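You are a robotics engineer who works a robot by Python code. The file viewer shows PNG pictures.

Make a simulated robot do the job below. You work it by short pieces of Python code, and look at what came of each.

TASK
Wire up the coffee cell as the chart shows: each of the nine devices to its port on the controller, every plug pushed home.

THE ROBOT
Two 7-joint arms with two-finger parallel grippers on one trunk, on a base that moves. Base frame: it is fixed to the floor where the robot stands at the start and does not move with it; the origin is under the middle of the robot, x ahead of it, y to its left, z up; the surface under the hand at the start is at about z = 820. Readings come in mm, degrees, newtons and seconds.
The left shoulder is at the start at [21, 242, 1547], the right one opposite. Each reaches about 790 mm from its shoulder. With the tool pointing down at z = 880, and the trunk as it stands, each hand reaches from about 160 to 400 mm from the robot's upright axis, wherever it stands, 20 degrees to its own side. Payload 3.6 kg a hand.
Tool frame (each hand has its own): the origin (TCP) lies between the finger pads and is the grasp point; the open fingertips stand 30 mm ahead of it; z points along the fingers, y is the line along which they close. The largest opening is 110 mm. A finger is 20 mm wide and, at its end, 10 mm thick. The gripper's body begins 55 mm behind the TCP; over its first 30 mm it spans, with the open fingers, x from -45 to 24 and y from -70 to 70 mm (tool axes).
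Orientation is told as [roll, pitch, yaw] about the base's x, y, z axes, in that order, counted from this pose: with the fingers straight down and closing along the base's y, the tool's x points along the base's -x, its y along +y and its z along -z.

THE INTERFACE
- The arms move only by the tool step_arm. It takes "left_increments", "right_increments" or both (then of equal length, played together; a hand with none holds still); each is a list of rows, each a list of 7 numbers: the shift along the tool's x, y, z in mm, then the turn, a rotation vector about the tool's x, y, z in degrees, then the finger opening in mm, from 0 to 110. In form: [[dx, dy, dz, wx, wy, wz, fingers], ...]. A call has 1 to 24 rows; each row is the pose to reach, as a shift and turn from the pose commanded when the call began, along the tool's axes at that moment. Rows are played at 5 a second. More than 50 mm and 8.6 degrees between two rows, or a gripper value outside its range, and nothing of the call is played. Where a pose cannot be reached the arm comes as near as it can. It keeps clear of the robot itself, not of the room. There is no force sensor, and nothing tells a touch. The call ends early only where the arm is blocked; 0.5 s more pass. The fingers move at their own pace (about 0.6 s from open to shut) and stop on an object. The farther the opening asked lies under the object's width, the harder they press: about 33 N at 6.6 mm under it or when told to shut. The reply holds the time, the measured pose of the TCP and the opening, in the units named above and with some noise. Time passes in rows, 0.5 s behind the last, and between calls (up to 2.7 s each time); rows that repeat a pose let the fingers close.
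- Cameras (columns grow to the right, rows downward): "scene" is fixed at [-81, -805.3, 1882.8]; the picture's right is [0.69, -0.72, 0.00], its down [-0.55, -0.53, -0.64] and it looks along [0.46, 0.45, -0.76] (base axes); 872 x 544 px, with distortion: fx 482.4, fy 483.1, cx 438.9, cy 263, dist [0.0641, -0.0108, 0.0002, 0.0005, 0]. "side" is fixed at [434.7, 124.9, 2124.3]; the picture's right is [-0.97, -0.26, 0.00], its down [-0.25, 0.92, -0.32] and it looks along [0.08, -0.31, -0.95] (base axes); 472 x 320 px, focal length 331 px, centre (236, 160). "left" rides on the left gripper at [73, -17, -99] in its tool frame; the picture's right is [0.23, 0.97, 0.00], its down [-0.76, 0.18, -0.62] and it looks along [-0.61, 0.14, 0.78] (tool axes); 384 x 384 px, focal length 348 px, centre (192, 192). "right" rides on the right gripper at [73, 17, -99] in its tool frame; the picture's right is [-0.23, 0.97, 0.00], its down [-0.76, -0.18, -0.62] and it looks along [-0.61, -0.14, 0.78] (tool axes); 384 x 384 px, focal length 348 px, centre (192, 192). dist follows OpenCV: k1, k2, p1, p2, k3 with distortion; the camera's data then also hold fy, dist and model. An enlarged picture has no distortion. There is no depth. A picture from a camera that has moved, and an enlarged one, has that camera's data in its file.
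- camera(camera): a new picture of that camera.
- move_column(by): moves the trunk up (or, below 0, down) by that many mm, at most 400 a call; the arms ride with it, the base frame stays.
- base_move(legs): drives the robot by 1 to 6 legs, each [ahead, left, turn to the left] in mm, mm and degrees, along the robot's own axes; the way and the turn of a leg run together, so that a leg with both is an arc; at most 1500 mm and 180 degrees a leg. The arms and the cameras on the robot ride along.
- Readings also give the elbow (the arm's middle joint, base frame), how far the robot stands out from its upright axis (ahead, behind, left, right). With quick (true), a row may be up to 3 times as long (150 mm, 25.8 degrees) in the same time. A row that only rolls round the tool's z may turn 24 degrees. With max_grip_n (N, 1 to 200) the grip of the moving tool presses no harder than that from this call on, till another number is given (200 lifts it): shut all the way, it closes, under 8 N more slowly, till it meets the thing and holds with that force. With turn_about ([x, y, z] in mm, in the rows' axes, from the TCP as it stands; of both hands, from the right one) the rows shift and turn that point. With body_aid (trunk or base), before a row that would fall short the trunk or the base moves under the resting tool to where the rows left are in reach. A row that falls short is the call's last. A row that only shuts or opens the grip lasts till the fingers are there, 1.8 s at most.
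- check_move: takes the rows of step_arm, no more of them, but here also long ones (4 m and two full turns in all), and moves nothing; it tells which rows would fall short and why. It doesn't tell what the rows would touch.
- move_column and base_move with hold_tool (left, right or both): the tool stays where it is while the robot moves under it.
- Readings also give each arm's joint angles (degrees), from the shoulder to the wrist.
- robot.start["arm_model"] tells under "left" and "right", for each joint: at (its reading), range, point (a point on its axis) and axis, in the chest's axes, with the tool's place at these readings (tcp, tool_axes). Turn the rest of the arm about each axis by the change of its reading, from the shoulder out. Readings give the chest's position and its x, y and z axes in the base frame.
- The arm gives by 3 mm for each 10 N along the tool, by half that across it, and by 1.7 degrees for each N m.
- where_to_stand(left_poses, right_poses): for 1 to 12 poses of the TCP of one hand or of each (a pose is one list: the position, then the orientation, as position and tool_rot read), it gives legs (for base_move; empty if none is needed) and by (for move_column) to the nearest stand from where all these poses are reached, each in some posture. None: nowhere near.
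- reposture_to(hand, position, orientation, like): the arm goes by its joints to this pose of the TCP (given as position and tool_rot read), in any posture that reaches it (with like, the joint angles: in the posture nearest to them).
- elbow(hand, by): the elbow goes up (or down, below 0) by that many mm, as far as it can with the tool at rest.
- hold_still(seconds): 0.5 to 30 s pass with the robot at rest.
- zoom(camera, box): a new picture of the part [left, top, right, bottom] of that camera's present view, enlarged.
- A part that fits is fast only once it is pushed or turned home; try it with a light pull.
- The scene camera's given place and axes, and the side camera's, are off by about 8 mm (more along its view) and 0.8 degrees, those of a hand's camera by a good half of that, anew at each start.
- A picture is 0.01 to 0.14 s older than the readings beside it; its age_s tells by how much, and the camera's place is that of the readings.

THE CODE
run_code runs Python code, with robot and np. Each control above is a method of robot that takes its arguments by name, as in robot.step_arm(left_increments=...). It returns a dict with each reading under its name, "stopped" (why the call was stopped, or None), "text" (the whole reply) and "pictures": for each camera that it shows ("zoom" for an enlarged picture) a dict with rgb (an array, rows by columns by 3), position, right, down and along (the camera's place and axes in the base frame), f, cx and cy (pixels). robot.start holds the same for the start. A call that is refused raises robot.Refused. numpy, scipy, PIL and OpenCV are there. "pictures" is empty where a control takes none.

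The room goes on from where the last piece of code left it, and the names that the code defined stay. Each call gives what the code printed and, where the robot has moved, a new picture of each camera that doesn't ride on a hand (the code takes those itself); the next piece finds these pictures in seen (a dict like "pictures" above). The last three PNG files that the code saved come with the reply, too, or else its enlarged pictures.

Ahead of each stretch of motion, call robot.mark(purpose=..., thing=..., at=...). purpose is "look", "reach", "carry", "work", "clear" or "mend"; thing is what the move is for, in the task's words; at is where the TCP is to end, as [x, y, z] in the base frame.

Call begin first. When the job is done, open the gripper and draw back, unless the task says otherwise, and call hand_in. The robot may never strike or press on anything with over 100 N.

Request:
begin()

```text
The code runs in /workdir/runs/start0.
time_s: 0.0
left_position: [347.9, -3.8, 1247.0]
left_tool_rot: [0.0, 0.0, 0.2]
left_width: 110.0
left_joint angles: [68.3, 12.8, -86.6, 101.8, 106.2, -113.5, 125.2]
left_elbow: [310.0, 283.0, 1434.2]
right_position: [132.9, -579.3, 1181.3]
right_tool_rot: [0.0, 0.0, 0.1]
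right_width: 110.1
right_joint angles: [-49.3, 41.8, 48.4, 108.9, 93.6, -108.3, 16.5]
right_elbow: [-133.9, -463.4, 1389.7]
trunk travel left (down, up): [-660.0, 103.0]
robot x, y, heading: [-2.8, 1.0, -0.3]
stands out: [407.0, 270.0, 334.0, 650.0]
chest position: [1.4, -1.4, 1546.8]
chest axes: [[1.0, 0.0, -0.0027], [0.0, 1.0, 0.0002], [0.0027, -0.0002, 1.0]]
at 0 s; pictures: scene, side
```

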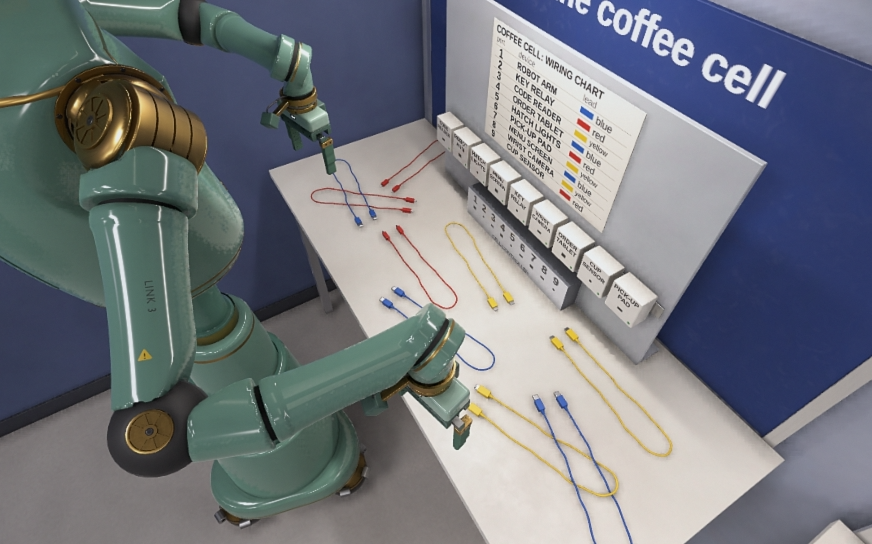

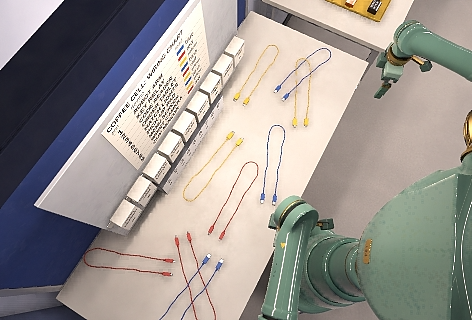

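```python
import os, json
from PIL import Image
print(robot.start.keys())
for k,v in robot.start.items():
    if k not in ('pictures','text'): print(k, v)
for k,p in robot.start['pictures'].items():
    print(k,{a:b for a,b in p.items() if a!='rgb'})
def Z(cam,box,name=None):
    r=robot.zoom(camera=cam,box=box)
    p=r['pictures']['zoom']
    if name: Image.fromarray(p['rgb']).save(name)
    return p
p=Z('scene',[470,0,670,250],'a.png'); print(p['rgb'].shape,{a:b for a,b in p.items() if a!='rgb'})
p=Z('scene',[420,90,560,240],'b.png')
p=Z('scene',[520,190,680,350],'c.png')
```

```text
dict_keys(['stopped', 'text', 'time_s', 'left_position', 'left_tool_rot', 'left_width', 'left_joint angles', 'left_elbow', 'right_position', 'right_tool_rot', 'right_width', 'right_joint angles', 'right_elbow', 'trunk travel left (down, up)', 'robot x, y, heading', 'stands out', 'chest position', 'chest axes', 'pictures', 'arm_model'])
stopped None
time_s 0.0
left_position [347.9, -3.8, 1247.0]
left_tool_rot [0.0, 0.0, 0.2]
left_width 110.0
left_joint angles [68.3, 12.8, -86.6, 101.8, 106.2, -113.5, 125.2]
left_elbow [310.0, 283.0, 1434.2]
right_position [132.9, -579.3, 1181.3]
right_tool_rot [0.0, 0.0, 0.1]
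right_width 110.1
right_joint angles [-49.3, 41.8, 48.4, 108.9, 93.6, -108.3, 16.5]
right_elbow [-133.9, -463.4, 1389.7]
trunk travel left (down, up) [-660.0, 103.0]
robot x, y, heading [-2.8, 1.0, -0.3]
stands out [407.0, 270.0, 334.0, 650.0]
chest position [1.4, -1.4, 1546.8]
chest axes [[1.0, 0.0, -0.0027], [0.0, 1.0, 0.0002], [0.0027, -0.0002, 1.0]]
arm_model {'left': {'at': [68.34, 12.82, -86.57, 101.79, 106.21, -113.47, 125.19], 'range': [[-66.0, 170.0], [-23.0, 147.0], [-147.0, 147.0], [2.0, 144.0], [-164.0, 164.0], [-164.0, 164.0], [-172.0, 172.0]], 'point': [[19.7, 174.0, 0.2], [19.7, 242.0, 0.2], [104.5, 262.8, -33.5], [309.1, 282.9, -112.8], [339.8, 191.4, -118.8], [347.3, -4.1, -109.3], [347.4, -4.0, -164.3]], 'axis': [[0.0, -1.0, 0.0002], [0.3689, 0.0002, 0.9295], [-0.9063, -0.2218, 0.3597], [-0.3559, -0.0586, -0.9327], [-0.038, 0.9981, -0.0482], [-0.7094, 0.4982, 0.4986], [-0.0025, -0.0003, 1.0]], 'slides': [False, False, False, False, False, False, False], 'tcp': [347.8, -4.0, -299.3], 'tool_axes': [[-1.0, -0.001, -0.0025], [-0.001, 1.0, 0.0003], [0.0025, 0.0003, -1.0]]}, 'right': {'at': [-49.33, 41.78, 48.37, 108.88, 93.58, -108.32, 16.51], 'range': [[-66.0, 170.0], [-23.0, 147.0], [-147.0, 147.0], [2.0, 144.0], [-164.0, 164.0], [-164.0, 164.0], [-172.0, 172.0]], 'point': [[19.7, -173.3, 0.3], [19.7, -241.4, 0.3], [-33.2, -303.7, -45.2], [-133.1, -465.5, -156.5], [-53.5, -517.9, -172.7], [132.5, -579.0, -175.1], [132.7, -579.0, -230.1]], 'axis': [[0.0, -1.0, 0.0002], [-0.6518, 0.0002, 0.7584], [-0.5655, -0.6664, -0.4859], [-0.1515, -0.4952, 0.8555], [0.9501, -0.3118, -0.0122], [0.2476, -0.83, -0.4998], [0.0025, 0.0003, -1.0]], 'slides': [False, False, False, False, False, False, False], 'tcp': [133.0, -578.9, -365.1], 'tool_axes': [[-1.0, -0.0004, -0.0025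], [-0.0004, 1.0, 0.0003], [0.0025, 0.0003, -1.0]]}}
scene {'position': array([ -81. , -805.3, 1882.8]), 'right': array([ 0.6938, -0.7202,  0.    ]), 'down': array([-0.5509, -0.5307, -0.6441]), 'along': array([ 0.4639,  0.4469, -0.7649]), 'f': 482.4, 'cx': 438.9, 'cy': 263.0, 'fy': 483.1, 'dist': array([ 0.0641, -0.0108,  0.0002,  0.0005,  0.    ]), 'model': 'radial', 'age_s': 0.098}
right {'position': array([  60.9, -560.1, 1279.8]), 'right': array([ 0.2259,  0.9741, -0.0023]), 'down': array([ 0.7626, -0.1753,  0.6227]), 'along': array([ 0.6061, -0.1424, -0.7825]), 'f': 348.2, 'cx': 192.0, 'cy': 192.0, 'age_s': 0.115}
left {'position': array([ 276.2,  -21.5, 1346.8]), 'right': array([-2.289e-01,  9.734e-01,  6.000e-04]), 'down': array([0.7618, 0.1787, 0.6228]), 'along': array([ 0.6061,  0.1431, -0.7825]), 'f': 348.2, 'cx': 192.0, 'cy': 192.0, 'age_s': 0.104}
side {'position': array([ 434.7,  124.9, 2124.3]), 'right': array([-0.9656, -0.26  ,  0.    ]), 'down': array([-0.2464,  0.9152, -0.319 ]), 'along': array([ 0.0829, -0.308 , -0.9478]), 'f': 330.7, 'cx': 236.0, 'cy': 160.0, 'age_s': 0.117}
(545, 872, 3) {'position': array([ -81. , -805.3, 1882.8]), 'right': array([ 0.6938, -0.7202,  0.    ]), 'down': array([-0.5509, -0.5307, -0.6441]), 'along': array([ 0.4639,  0.4469, -0.7649]), 'f': 1071.6, 'cx': 149.0, 'cy': 573.4, 'age_s': 0.098}
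at 0 s; pictures: a.png, b.png, c.png
```

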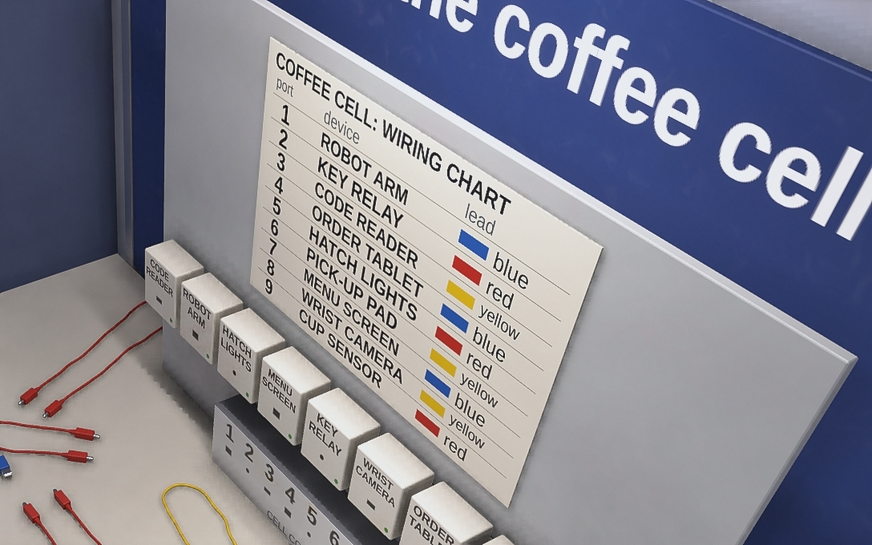

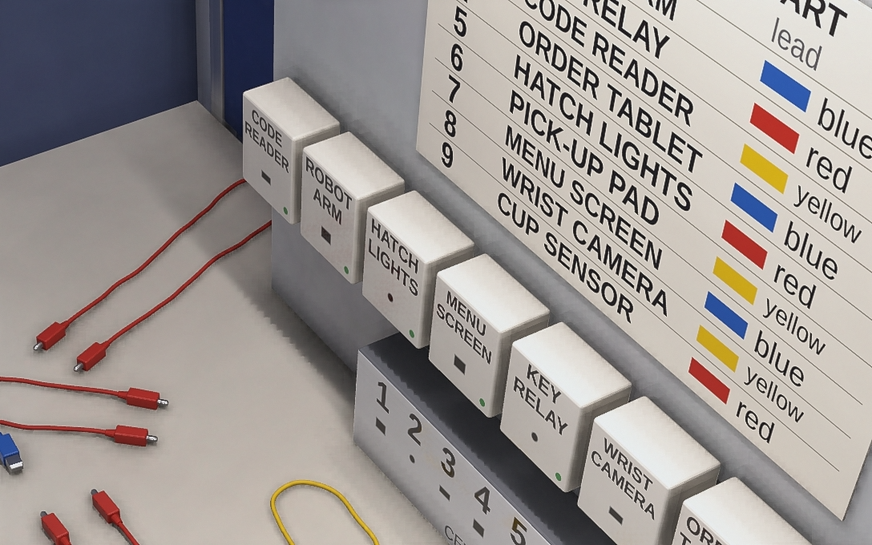

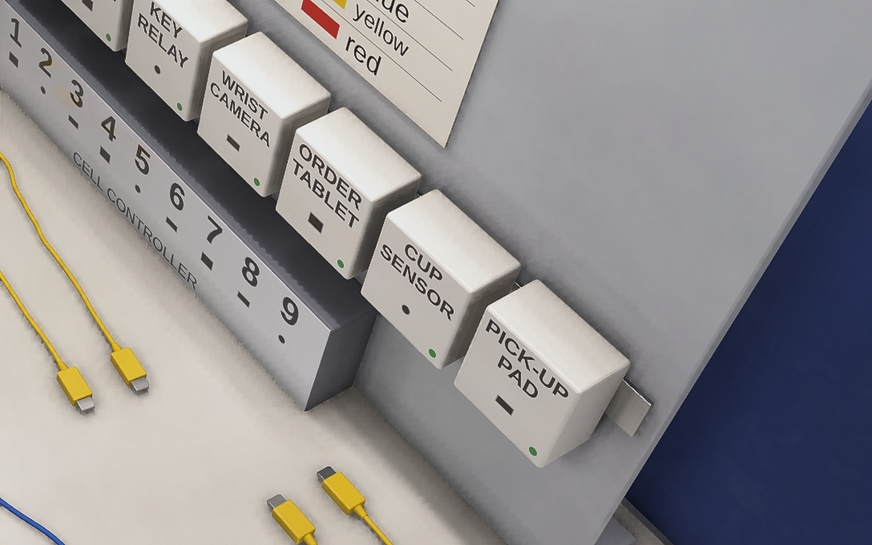

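```python
r=robot.camera(camera='left'); PL0=r['pictures']['left']; Image.fromarray(PL0['rgb']).resize((768,768),Image.LANCZOS).save('a.png')
r=robot.camera(camera='right'); PR0=r['pictures']['right']; Image.fromarray(PR0['rgb']).resize((768,768),Image.LANCZOS).save('b.png')
p=Z('side',[50,0,360,320],'c.png'); print(p['rgb'].shape)
```

```text
(320, 472, 3)
at 0 s; pictures: a.png, b.png, c.png
```

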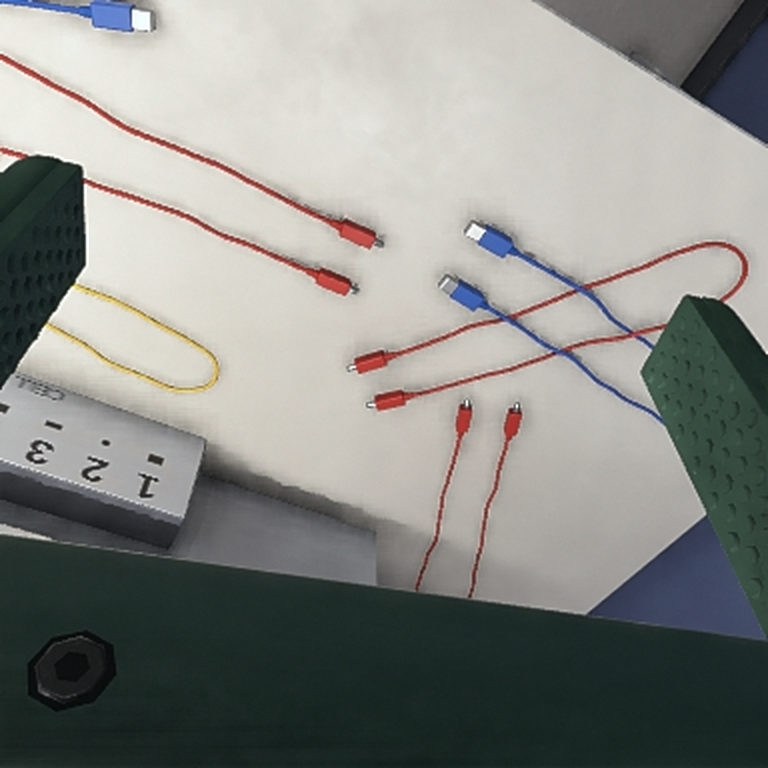

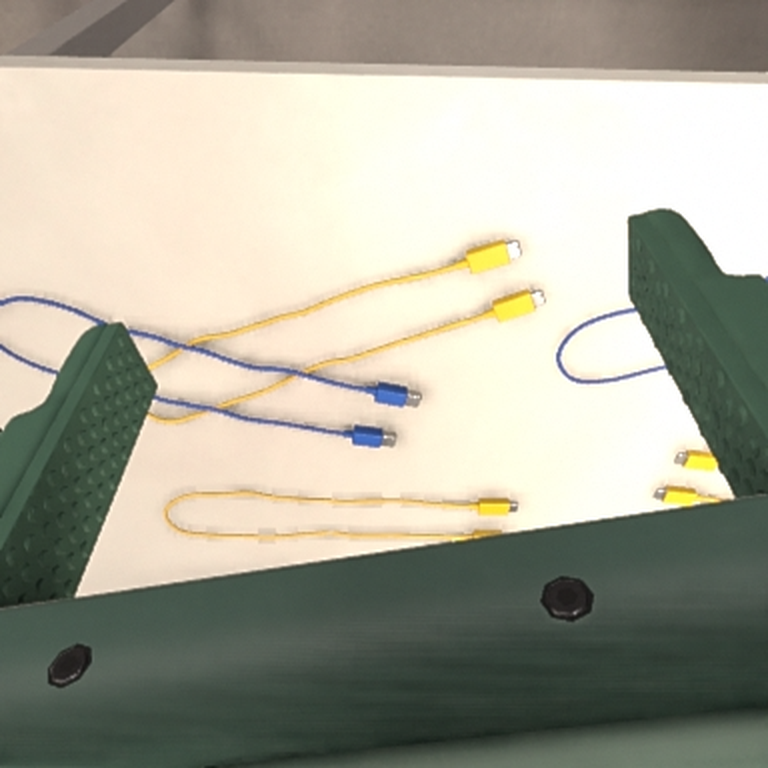

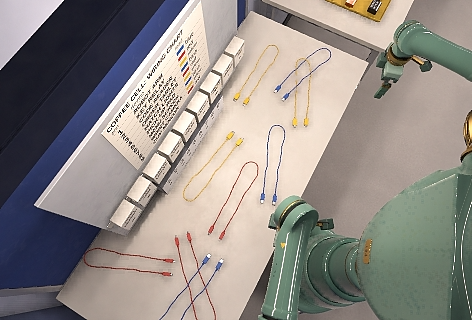

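```python
import cv2
from scipy.spatial.transform import Rotation as Rot
from scipy.optimize import least_squares
np.set_printoptions(precision=2,suppress=True,linewidth=160)
def camR(p):
    M=np.array([p['right'],p['down'],p['along']],float)
    U,S,Vt=np.linalg.svd(M); return U@Vt   # rows are cam axes in base
def proj(p,X):
    X=np.asarray(X,float); c=(X-p['position'])@camR(p).T
    return np.stack([p['cx']+p['f']*c[...,0]/c[...,2],p['cy']+p['f']*c[...,1]/c[...,2]],-1)
def ray(p,uv):
    uv=np.asarray(uv,float)
    d=np.stack([(uv[...,0]-p['cx'])/p['f'],(uv[...,1]-p['cy'])/p['f'],np.ones(uv.shape[:-1])],-1)@camR(p)
    return d/np.linalg.norm(d,axis=-1,keepdims=True)
def onz(p,uv,z):
    d=ray(p,uv); t=(z-p['position'][2])/d[...,2]; return p['position']+d*t[...,None]
def mosaic(cam,W,H,s=6,box=None):
    base=robot.camera(camera=cam)['pictures'][cam]
    if box is None: box=[0,0,W,H]
    f=base['f']*s; cx=(base['cx']-box[0])*s; cy=(base['cy']-box[1])*s
    OW,OH=int((box[2]-box[0])*s),int((box[3]-box[1])*s)
    acc=np.zeros((OH,OW,3),np.float32); wt=np.zeros((OH,OW),np.float32)
    tw,th=W/s,H/s
    xs=np.linspace(box[0],box[2]-tw,int(np.ceil((box[2]-box[0]-tw)/(tw*0.85)))+1)
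    ys=np.linspace(box[1],box[3]-th,int(np.ceil((box[3]-box[1]-th)/(th*0.85)))+1)
    for y in ys:
        for x in xs:
            p=robot.zoom(camera=cam,box=[float(x),float(y),float(x+tw),float(y+th)])['pictures']['zoom']
            k=f/p['f']
            # pixel centres at +0.5
            M=np.array([[k,0,cx-k*p['cx']+0.5*k-0.5],[0,k,cy-k*p['cy']+0.5*k-0.5]])
            h,w=p['rgb'].shape[:2]
            ww=np.outer(np.minimum(np.arange(h)+1,h-np.arange(h)),np.minimum(np.arange(w)+1,w-np.arange(w))).astype(np.float32)
            a=cv2.warpAffine(p['rgb'].astype(np.float32),M,(OW,OH),flags=cv2.INTER_LINEAR,borderMode=cv2.BORDER_REPLICATE)
            b=cv2.warpAffine(ww,M,(OW,OH),flags=cv2.INTER_LINEAR)
            acc+=a*b[...,None]; wt+=b
    out=(acc/np.maximum(wt,1e-6)[...,None]).clip(0,255).astype(np.uint8)
    return dict(rgb=out,position=np.array(base['position']),right=base['right'],down=base['down'],along=base['along'],f=f,cx=cx,cy=cy)
import time
t=time.time()
MS=mosaic('scene',872,544,6,[250,0,800,544]); print(time.time()-t, MS['rgb'].shape)
MD=mosaic('side',472,320,6,[30,0,400,320]); print(time.time()-t, MD['rgb'].shape)
Image.fromarray(MD['rgb']).resize((1480,1280),Image.LANCZOS).save('a.png')
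Image.fromarray(MS['rgb']).resize((1375,1360),Image.LANCZOS).save('b.png')
```

```text
76.19350004196167 (3264, 3300, 3)
106.84440684318542 (1920, 2220, 3)
at 0 s; pictures: a.png, b.png
```

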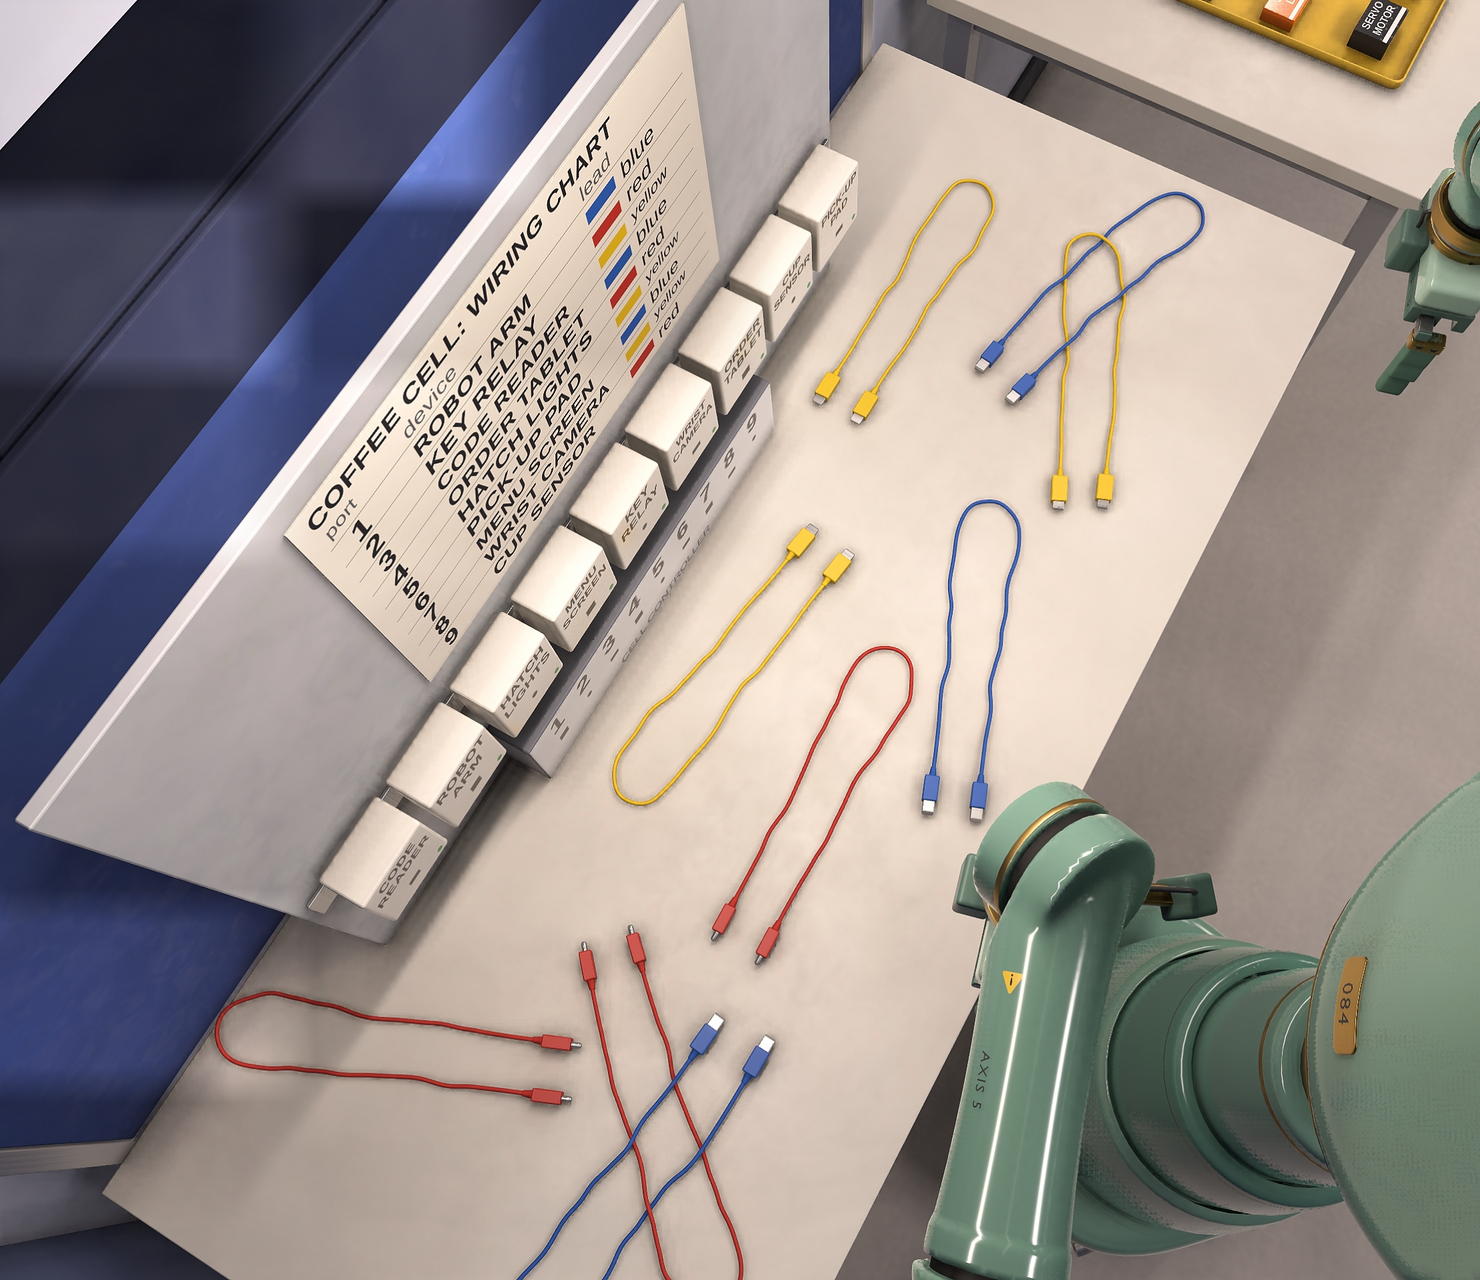

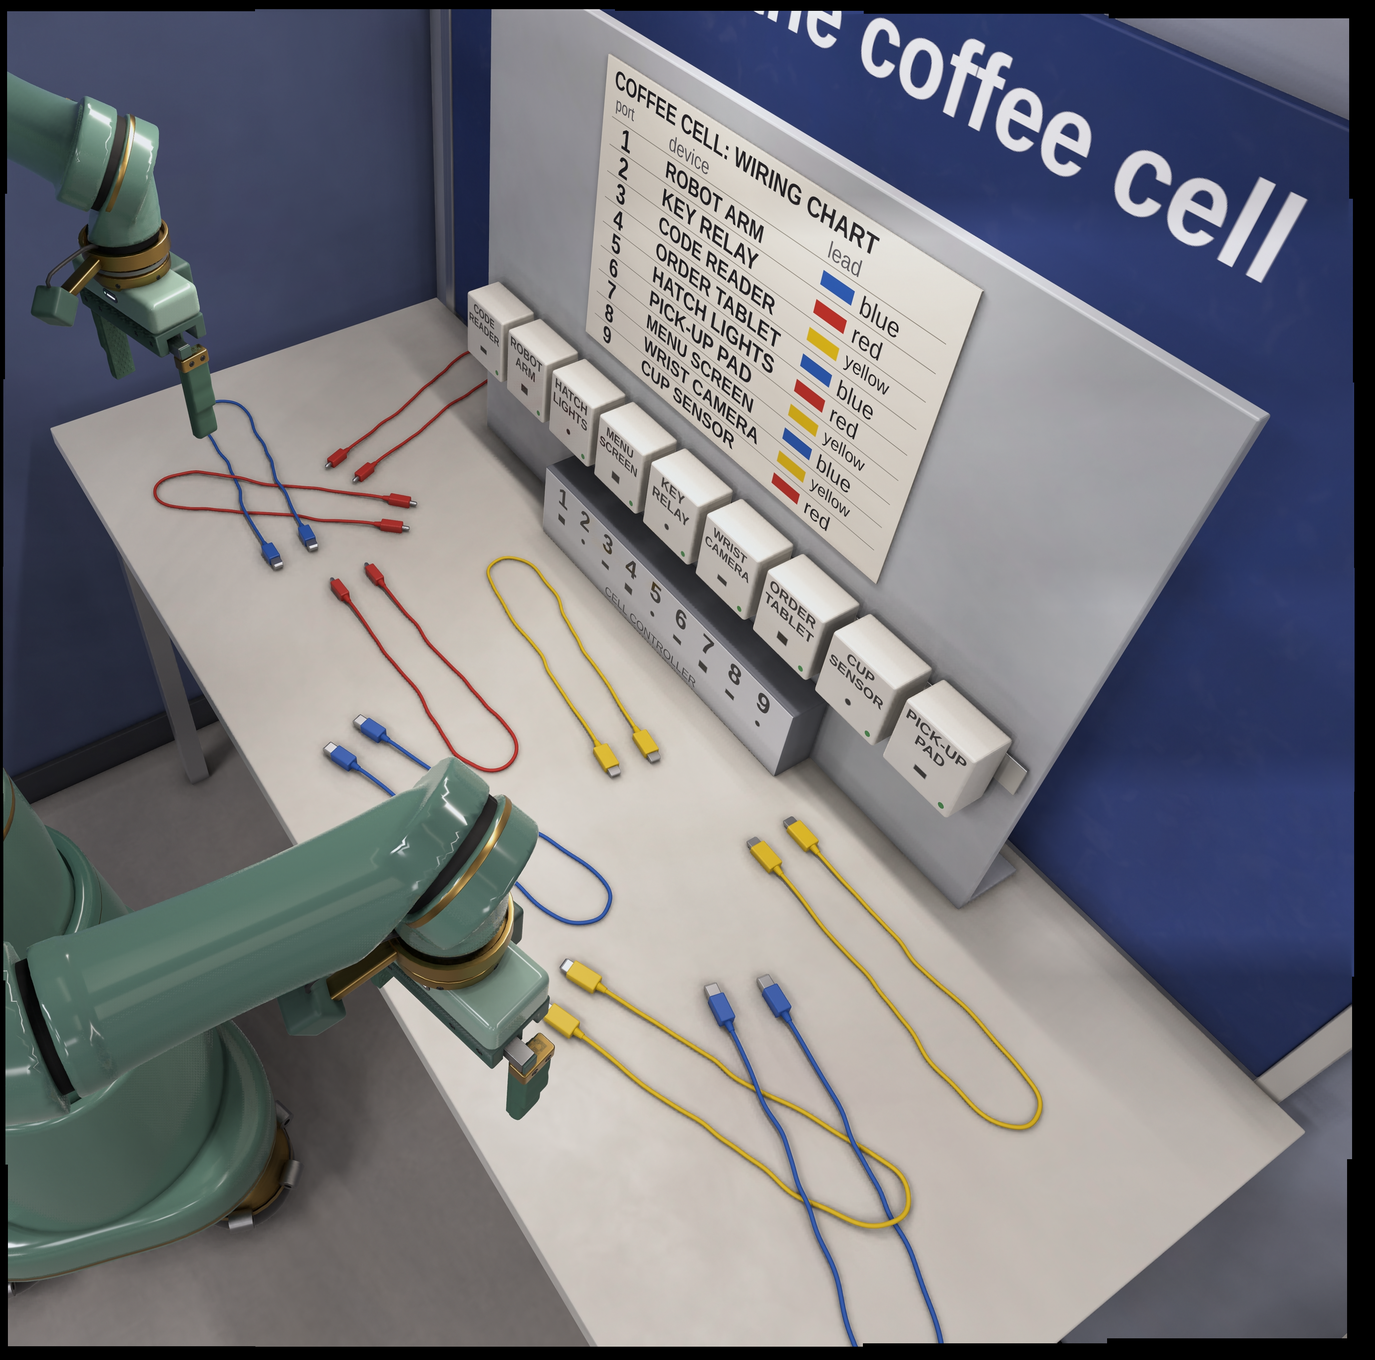

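```python
import datetime,pickle; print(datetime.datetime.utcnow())
ML=mosaic('left',384,384,4,[0,0,384,320]); MR=mosaic('right',384,384,4,[0,0,384,300])
pickle.dump(dict(MS=MS,MD=MD,ML=ML,MR=MR),open('m0.pkl','wb'))
Image.fromarray(ML['rgb']).save('a.png'); Image.fromarray(MR['rgb']).save('b.png')
def crop(p,box,s=1):
    x0,y0,x1,y1=[int(v) for v in box]
    im=Image.fromarray(p['rgb']).crop((x0,y0,x1,y1))
    return im.resize((int((x1-x0)*s),int((y1-y0)*s)),Image.BICUBIC)
crop(MS,[1700,2500,2400,3100],2).save('c.png')
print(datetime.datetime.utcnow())
```

```text
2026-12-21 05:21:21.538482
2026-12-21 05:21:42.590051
at 0 s; pictures: a.png, b.png, c.png
```

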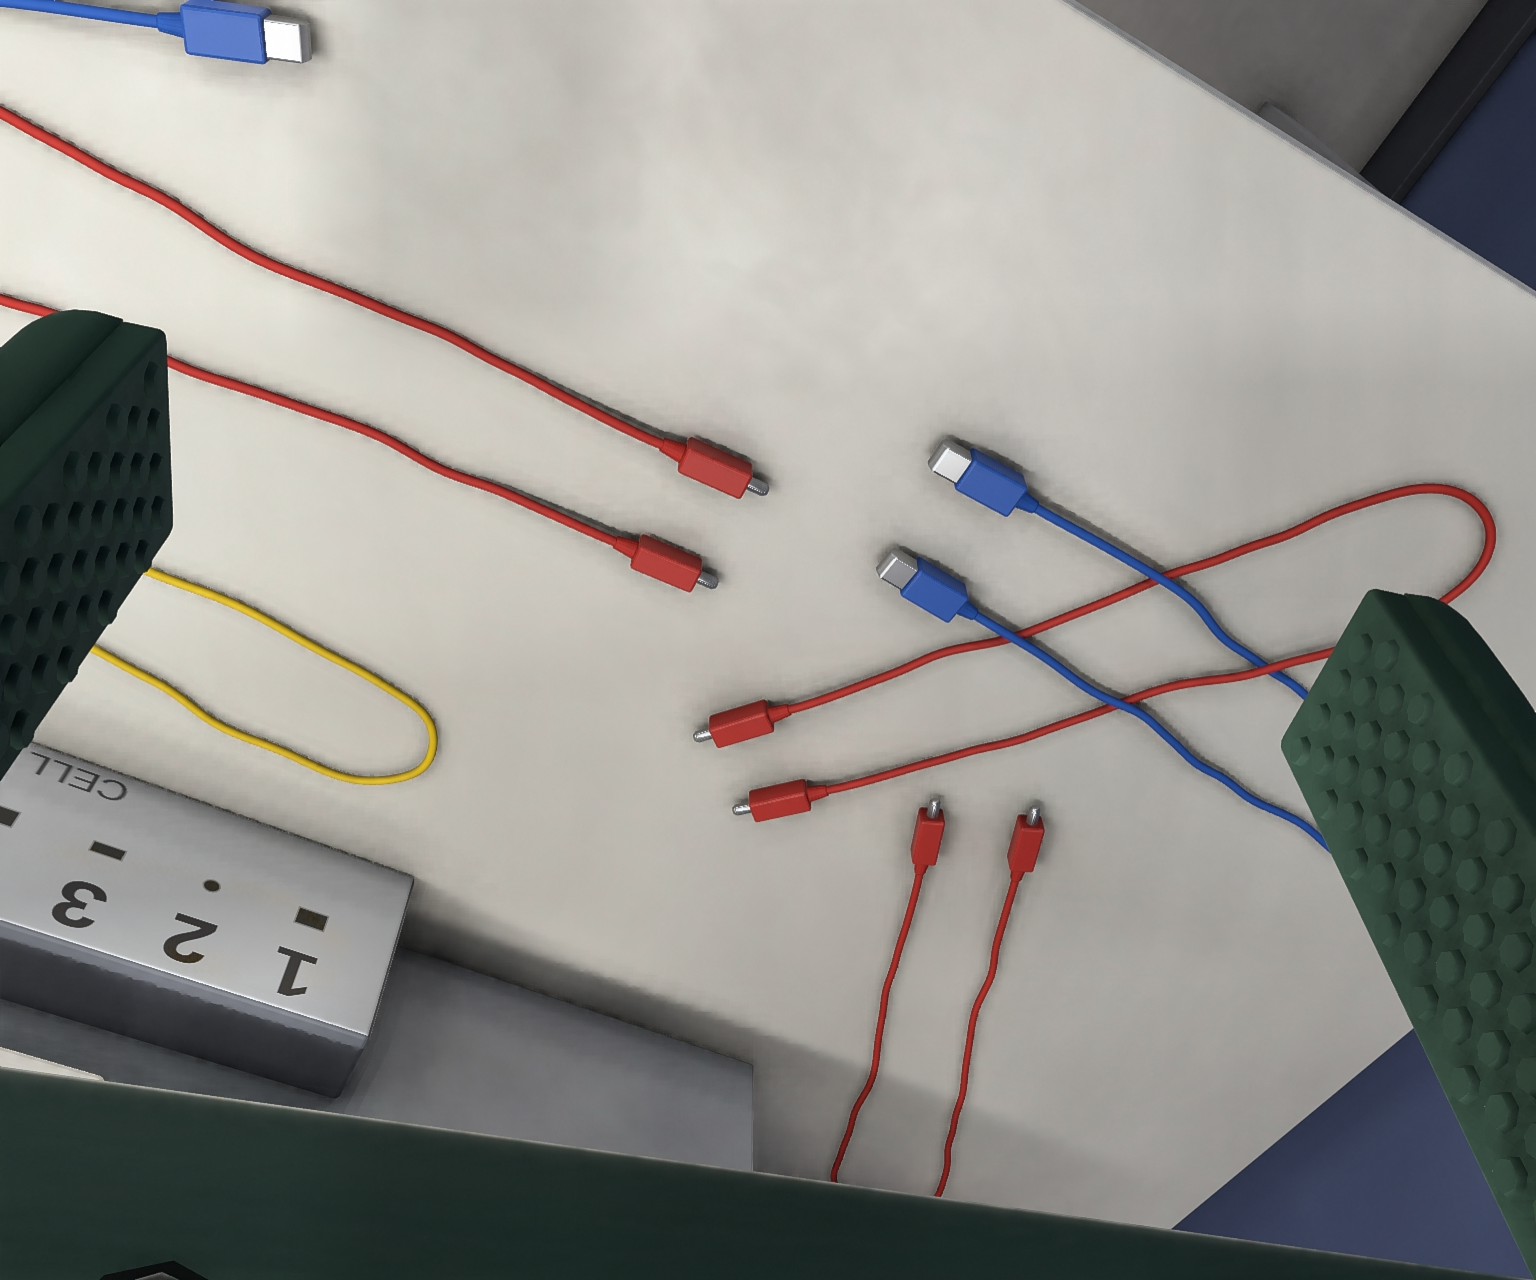

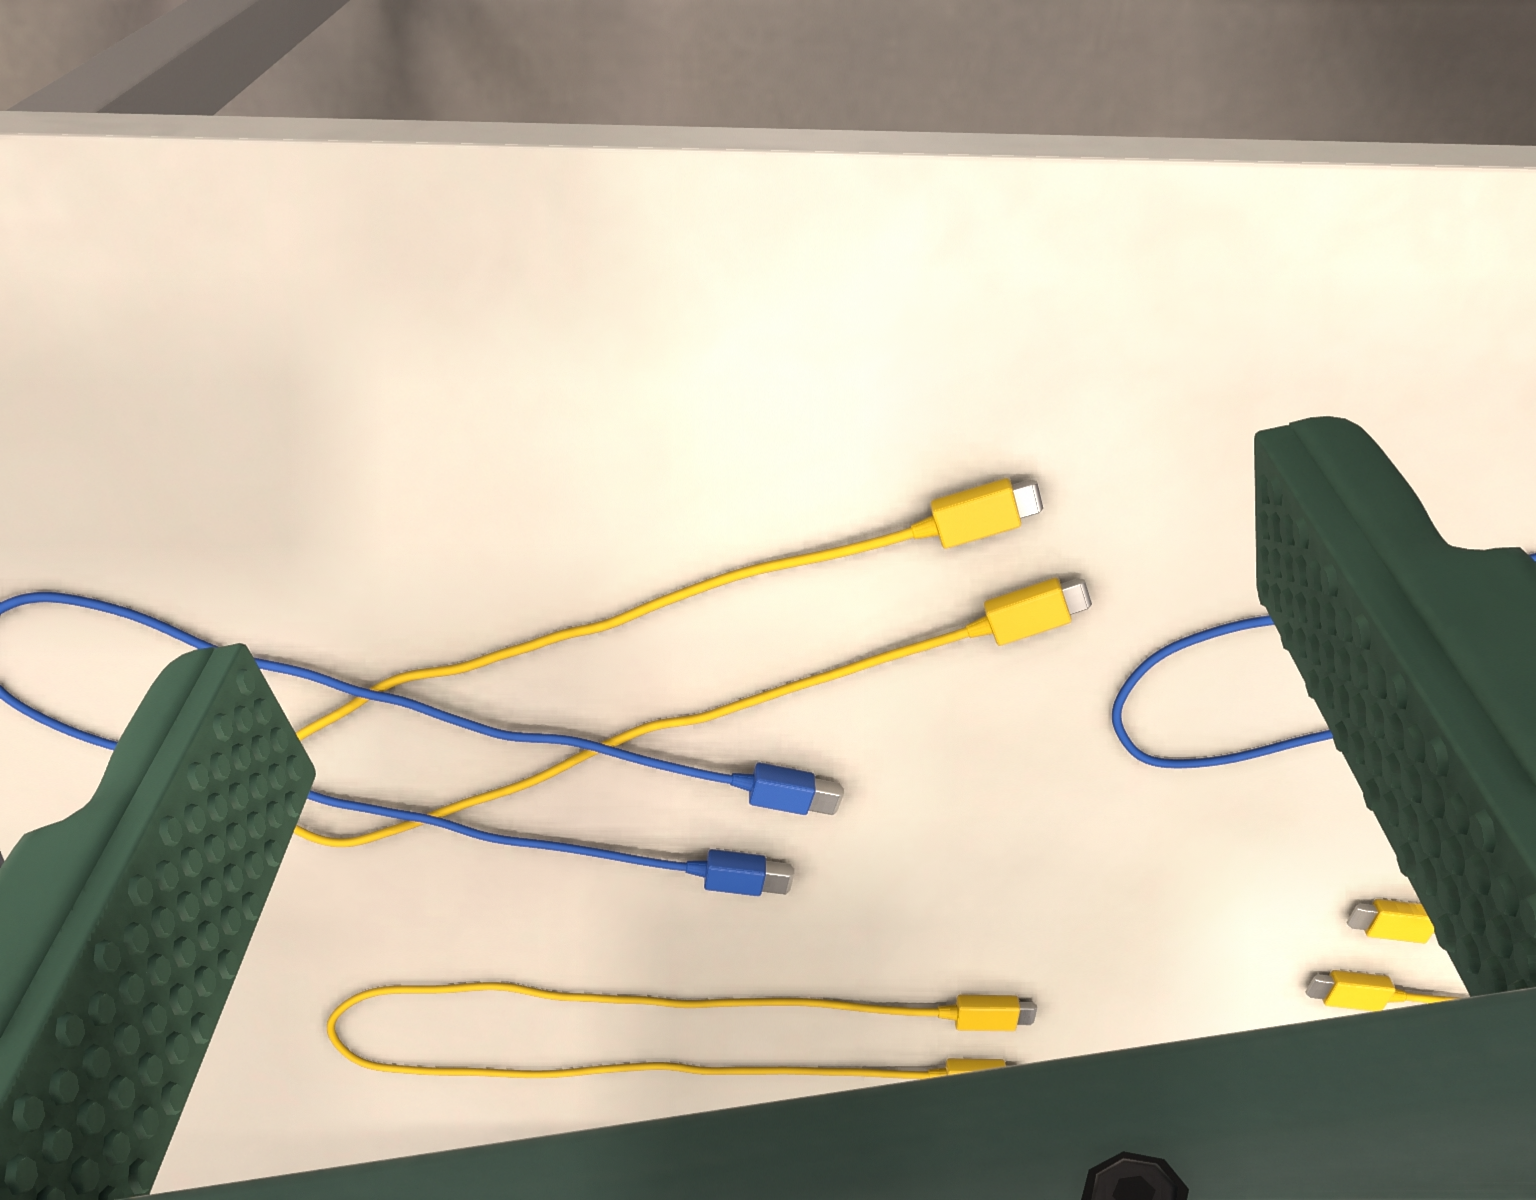

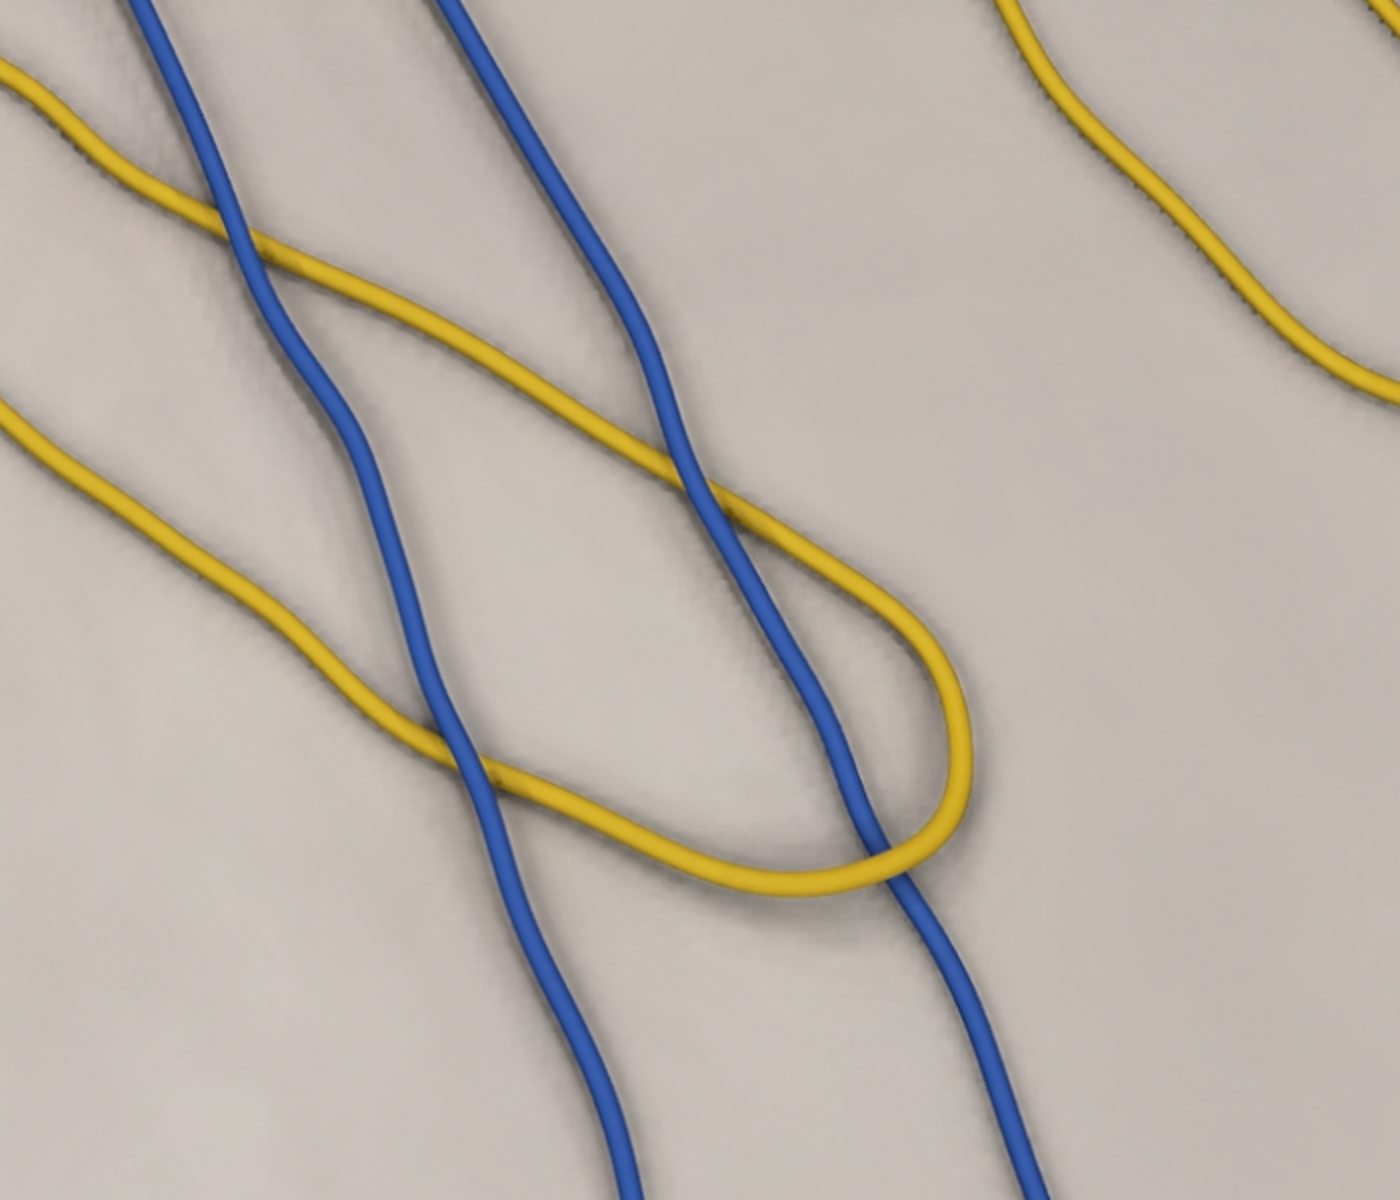

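```python
from scipy import ndimage as ndi
def cmask(rgb,col):
    h=cv2.cvtColor(rgb,cv2.COLOR_RGB2HSV); H,S,V=[h[...,i].astype(int) for i in range(3)]
    if col=='r': return ((H<6)|(H>172))&(S>120)&(V>50)
    if col=='y': return (H>17)&(H<33)&(S>120)&(V>70)
    if col=='b': return (H>103)&(H<118)&(S>110)&(V>60)
def blobs(p,col,k):
    m=cmask(p['rgb'],col).astype(np.uint8)
    ker=cv2.getStructuringElement(cv2.MORPH_ELLIPSE,(k,k))
    o=cv2.morphologyEx(m,cv2.MORPH_OPEN,ker)
    n,l,st,c=cv2.connectedComponentsWithStats(o)
    return [(c[i]+0.5,st[i,4]) for i in range(1,n) if st[i,4]<9000]
for nm,p,k in (('MS',MS,21),('MD',MD,15),('ML',ML,21),('MR',MR,23)):
    for col in 'ryb':
        for c,a in blobs(p,col,k):
            X=onz(p,c,826)
            if 0<X[0]<900 and abs(X[1])<900: print(nm,col,c,a,X)
```

```text
MS r [ 811.76 1097.24] 1108 [687.25 182.64 826.  ]
MS r [ 877.65 1130.78] 1118 [693.58 135.75 826.  ]
MS r [ 957.41 1201.62] 1378 [684.4   63.03 826.  ]
MS r [ 937.85 1262.42] 1445 [644.76  36.56 826.  ]
MS r [ 900.07 1380.03] 1413 [572.31 -11.84 826.  ]
MS r [ 817.04 1416.62] 1423 [526.07  -0.47 826.  ]
MS y [336.56 624.29] 3937 [787.88 762.69 826.  ]
MS y [1546.97 1781.17] 2399 [ 603.   -405.18  826.  ]
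MS y [1452.34 1815.11] 2438 [ 559.02 -386.49  826.  ]
MS y [1927.07 2007.45] 3283 [ 621.97 -595.7   826.  ]
MS y [1839.46 2057.55] 3366 [ 575.96 -583.09  826.  ]
MS y [1122.76 2328.46] 1892 [ 280.18 -451.57  826.  ]
MS y [1403.83 2346.59] 3965 [ 350.8  -535.81  826.  ]
MS y [1351.05 2452.16] 4155 [ 304.16 -549.26  826.  ]
MS y [1305.41 2527.14] 611 [ 270.28 -556.23  826.  ]
MS b [ 735.24 1278.64] 999 [562.83 104.01 826.  ]
MS b [ 648.3  1322.87] 1075 [510.22 111.55 826.  ]
MS b [ 896.95 1753.54] 2243 [ 410.34 -182.87  826.  ]
MS b [ 825.89 1820.76] 2336 [ 362.88 -187.32  826.  ]
MS b [1864.52 2402.67] 3381 [ 456.26 -678.54  826.  ]
MS b [1732.35 2424.38] 3325 [ 413.84 -647.14  826.  ]
MD r [1086.9  1377.03] 849 [567.35   1.92 826.  ]
MD r [1152.44 1412.47] 847 [520.44  12.48 826.  ]
MD r [ 954.68 1423.9 ] 887 [640.7   52.29 826.  ]
MD r [ 881.99 1450.07] 931 [680.48  79.89 826.  ]
MD r [ 832.99 1563.81] 904 [688.26 153.85 826.  ]
MD r [ 818.16 1644.44] 968 [681.72 201.52 826.  ]
MD y [1242.63  577.32] 922 [ 621.06 -586.15  826.  ]
MD y [1299.68  605.67] 926 [ 574.52 -574.35  826.  ]
MD y [1657.46  729.89] 964 [ 301.26 -544.17  826.  ]
MD y [1589.11  731.6 ] 951 [ 348.4  -530.08  826.  ]
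MD y [1200.49  815.67] 1102 [ 600.57 -394.56  826.  ]
MD y [1254.45  853.85] 1091 [ 556.23 -376.43  826.  ]
MD b [1489.73  528.06] 598 [ 454.04 -674.    826.  ]
MD b [1537.09  576.69] 614 [ 411.25 -643.19  826.  ]
MD b [1396.49 1181.06] 810 [ 404.81 -174.92  826.  ]
MD b [1468.51 1191.94] 816 [ 356.89 -180.21  826.  ]
MD b [1053.82 1562.26] 862 [554.99 117.   826.  ]
MD b [1133.36 1594.28] 1010 [501.61 122.42 826.  ]
ML r [712.61 466.97] 2762 [532.07  15.82 826.  ]
ML r [664.98 562.74] 2474 [580.46   5.13 826.  ]
ML r [742.41 723.61] 2084 [656.6   56.05 826.  ]
ML r [780.94 800.48] 1898 [697.86  84.48 826.  ]
ML r [926.77 841.85] 1235 [707.37 161.63 826.  ]
ML r [1024.46  848.44] 1299 [700.41 210.6  826.  ]
ML b [39.38  5.01] 288 [ 419.17 -236.55  826.  ]
ML b [217.38  30.92] 4764 [ 413.61 -179.    826.  ]
ML b [994.05 485.2 ] 2708 [513.6  130.22 826.  ]
ML b [937.27 592.61] 2367 [568.03 123.02 826.  ]
MR y [973.94 513.92] 4301 [ 314.23 -543.08  826.  ]
MR y [1026.07  612.28] 3787 [ 360.44 -529.39  826.  ]
MR y [1402.72  922.35] 2087 [ 564.9  -380.95  826.  ]
MR y [1361.61  991.46] 2088 [ 608.42 -397.7   826.  ]
MR y [ 986.39 1012.92] 2233 [ 583.65 -573.92  826.  ]
MR b [781.58 788.85] 2479 [ 424.65 -639.65  826.  ]
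MR b [734.88 872.88] 2214 [ 466.98 -670.4   826.  ]
at 0 s; pictures: none, as the robot has not moved
```

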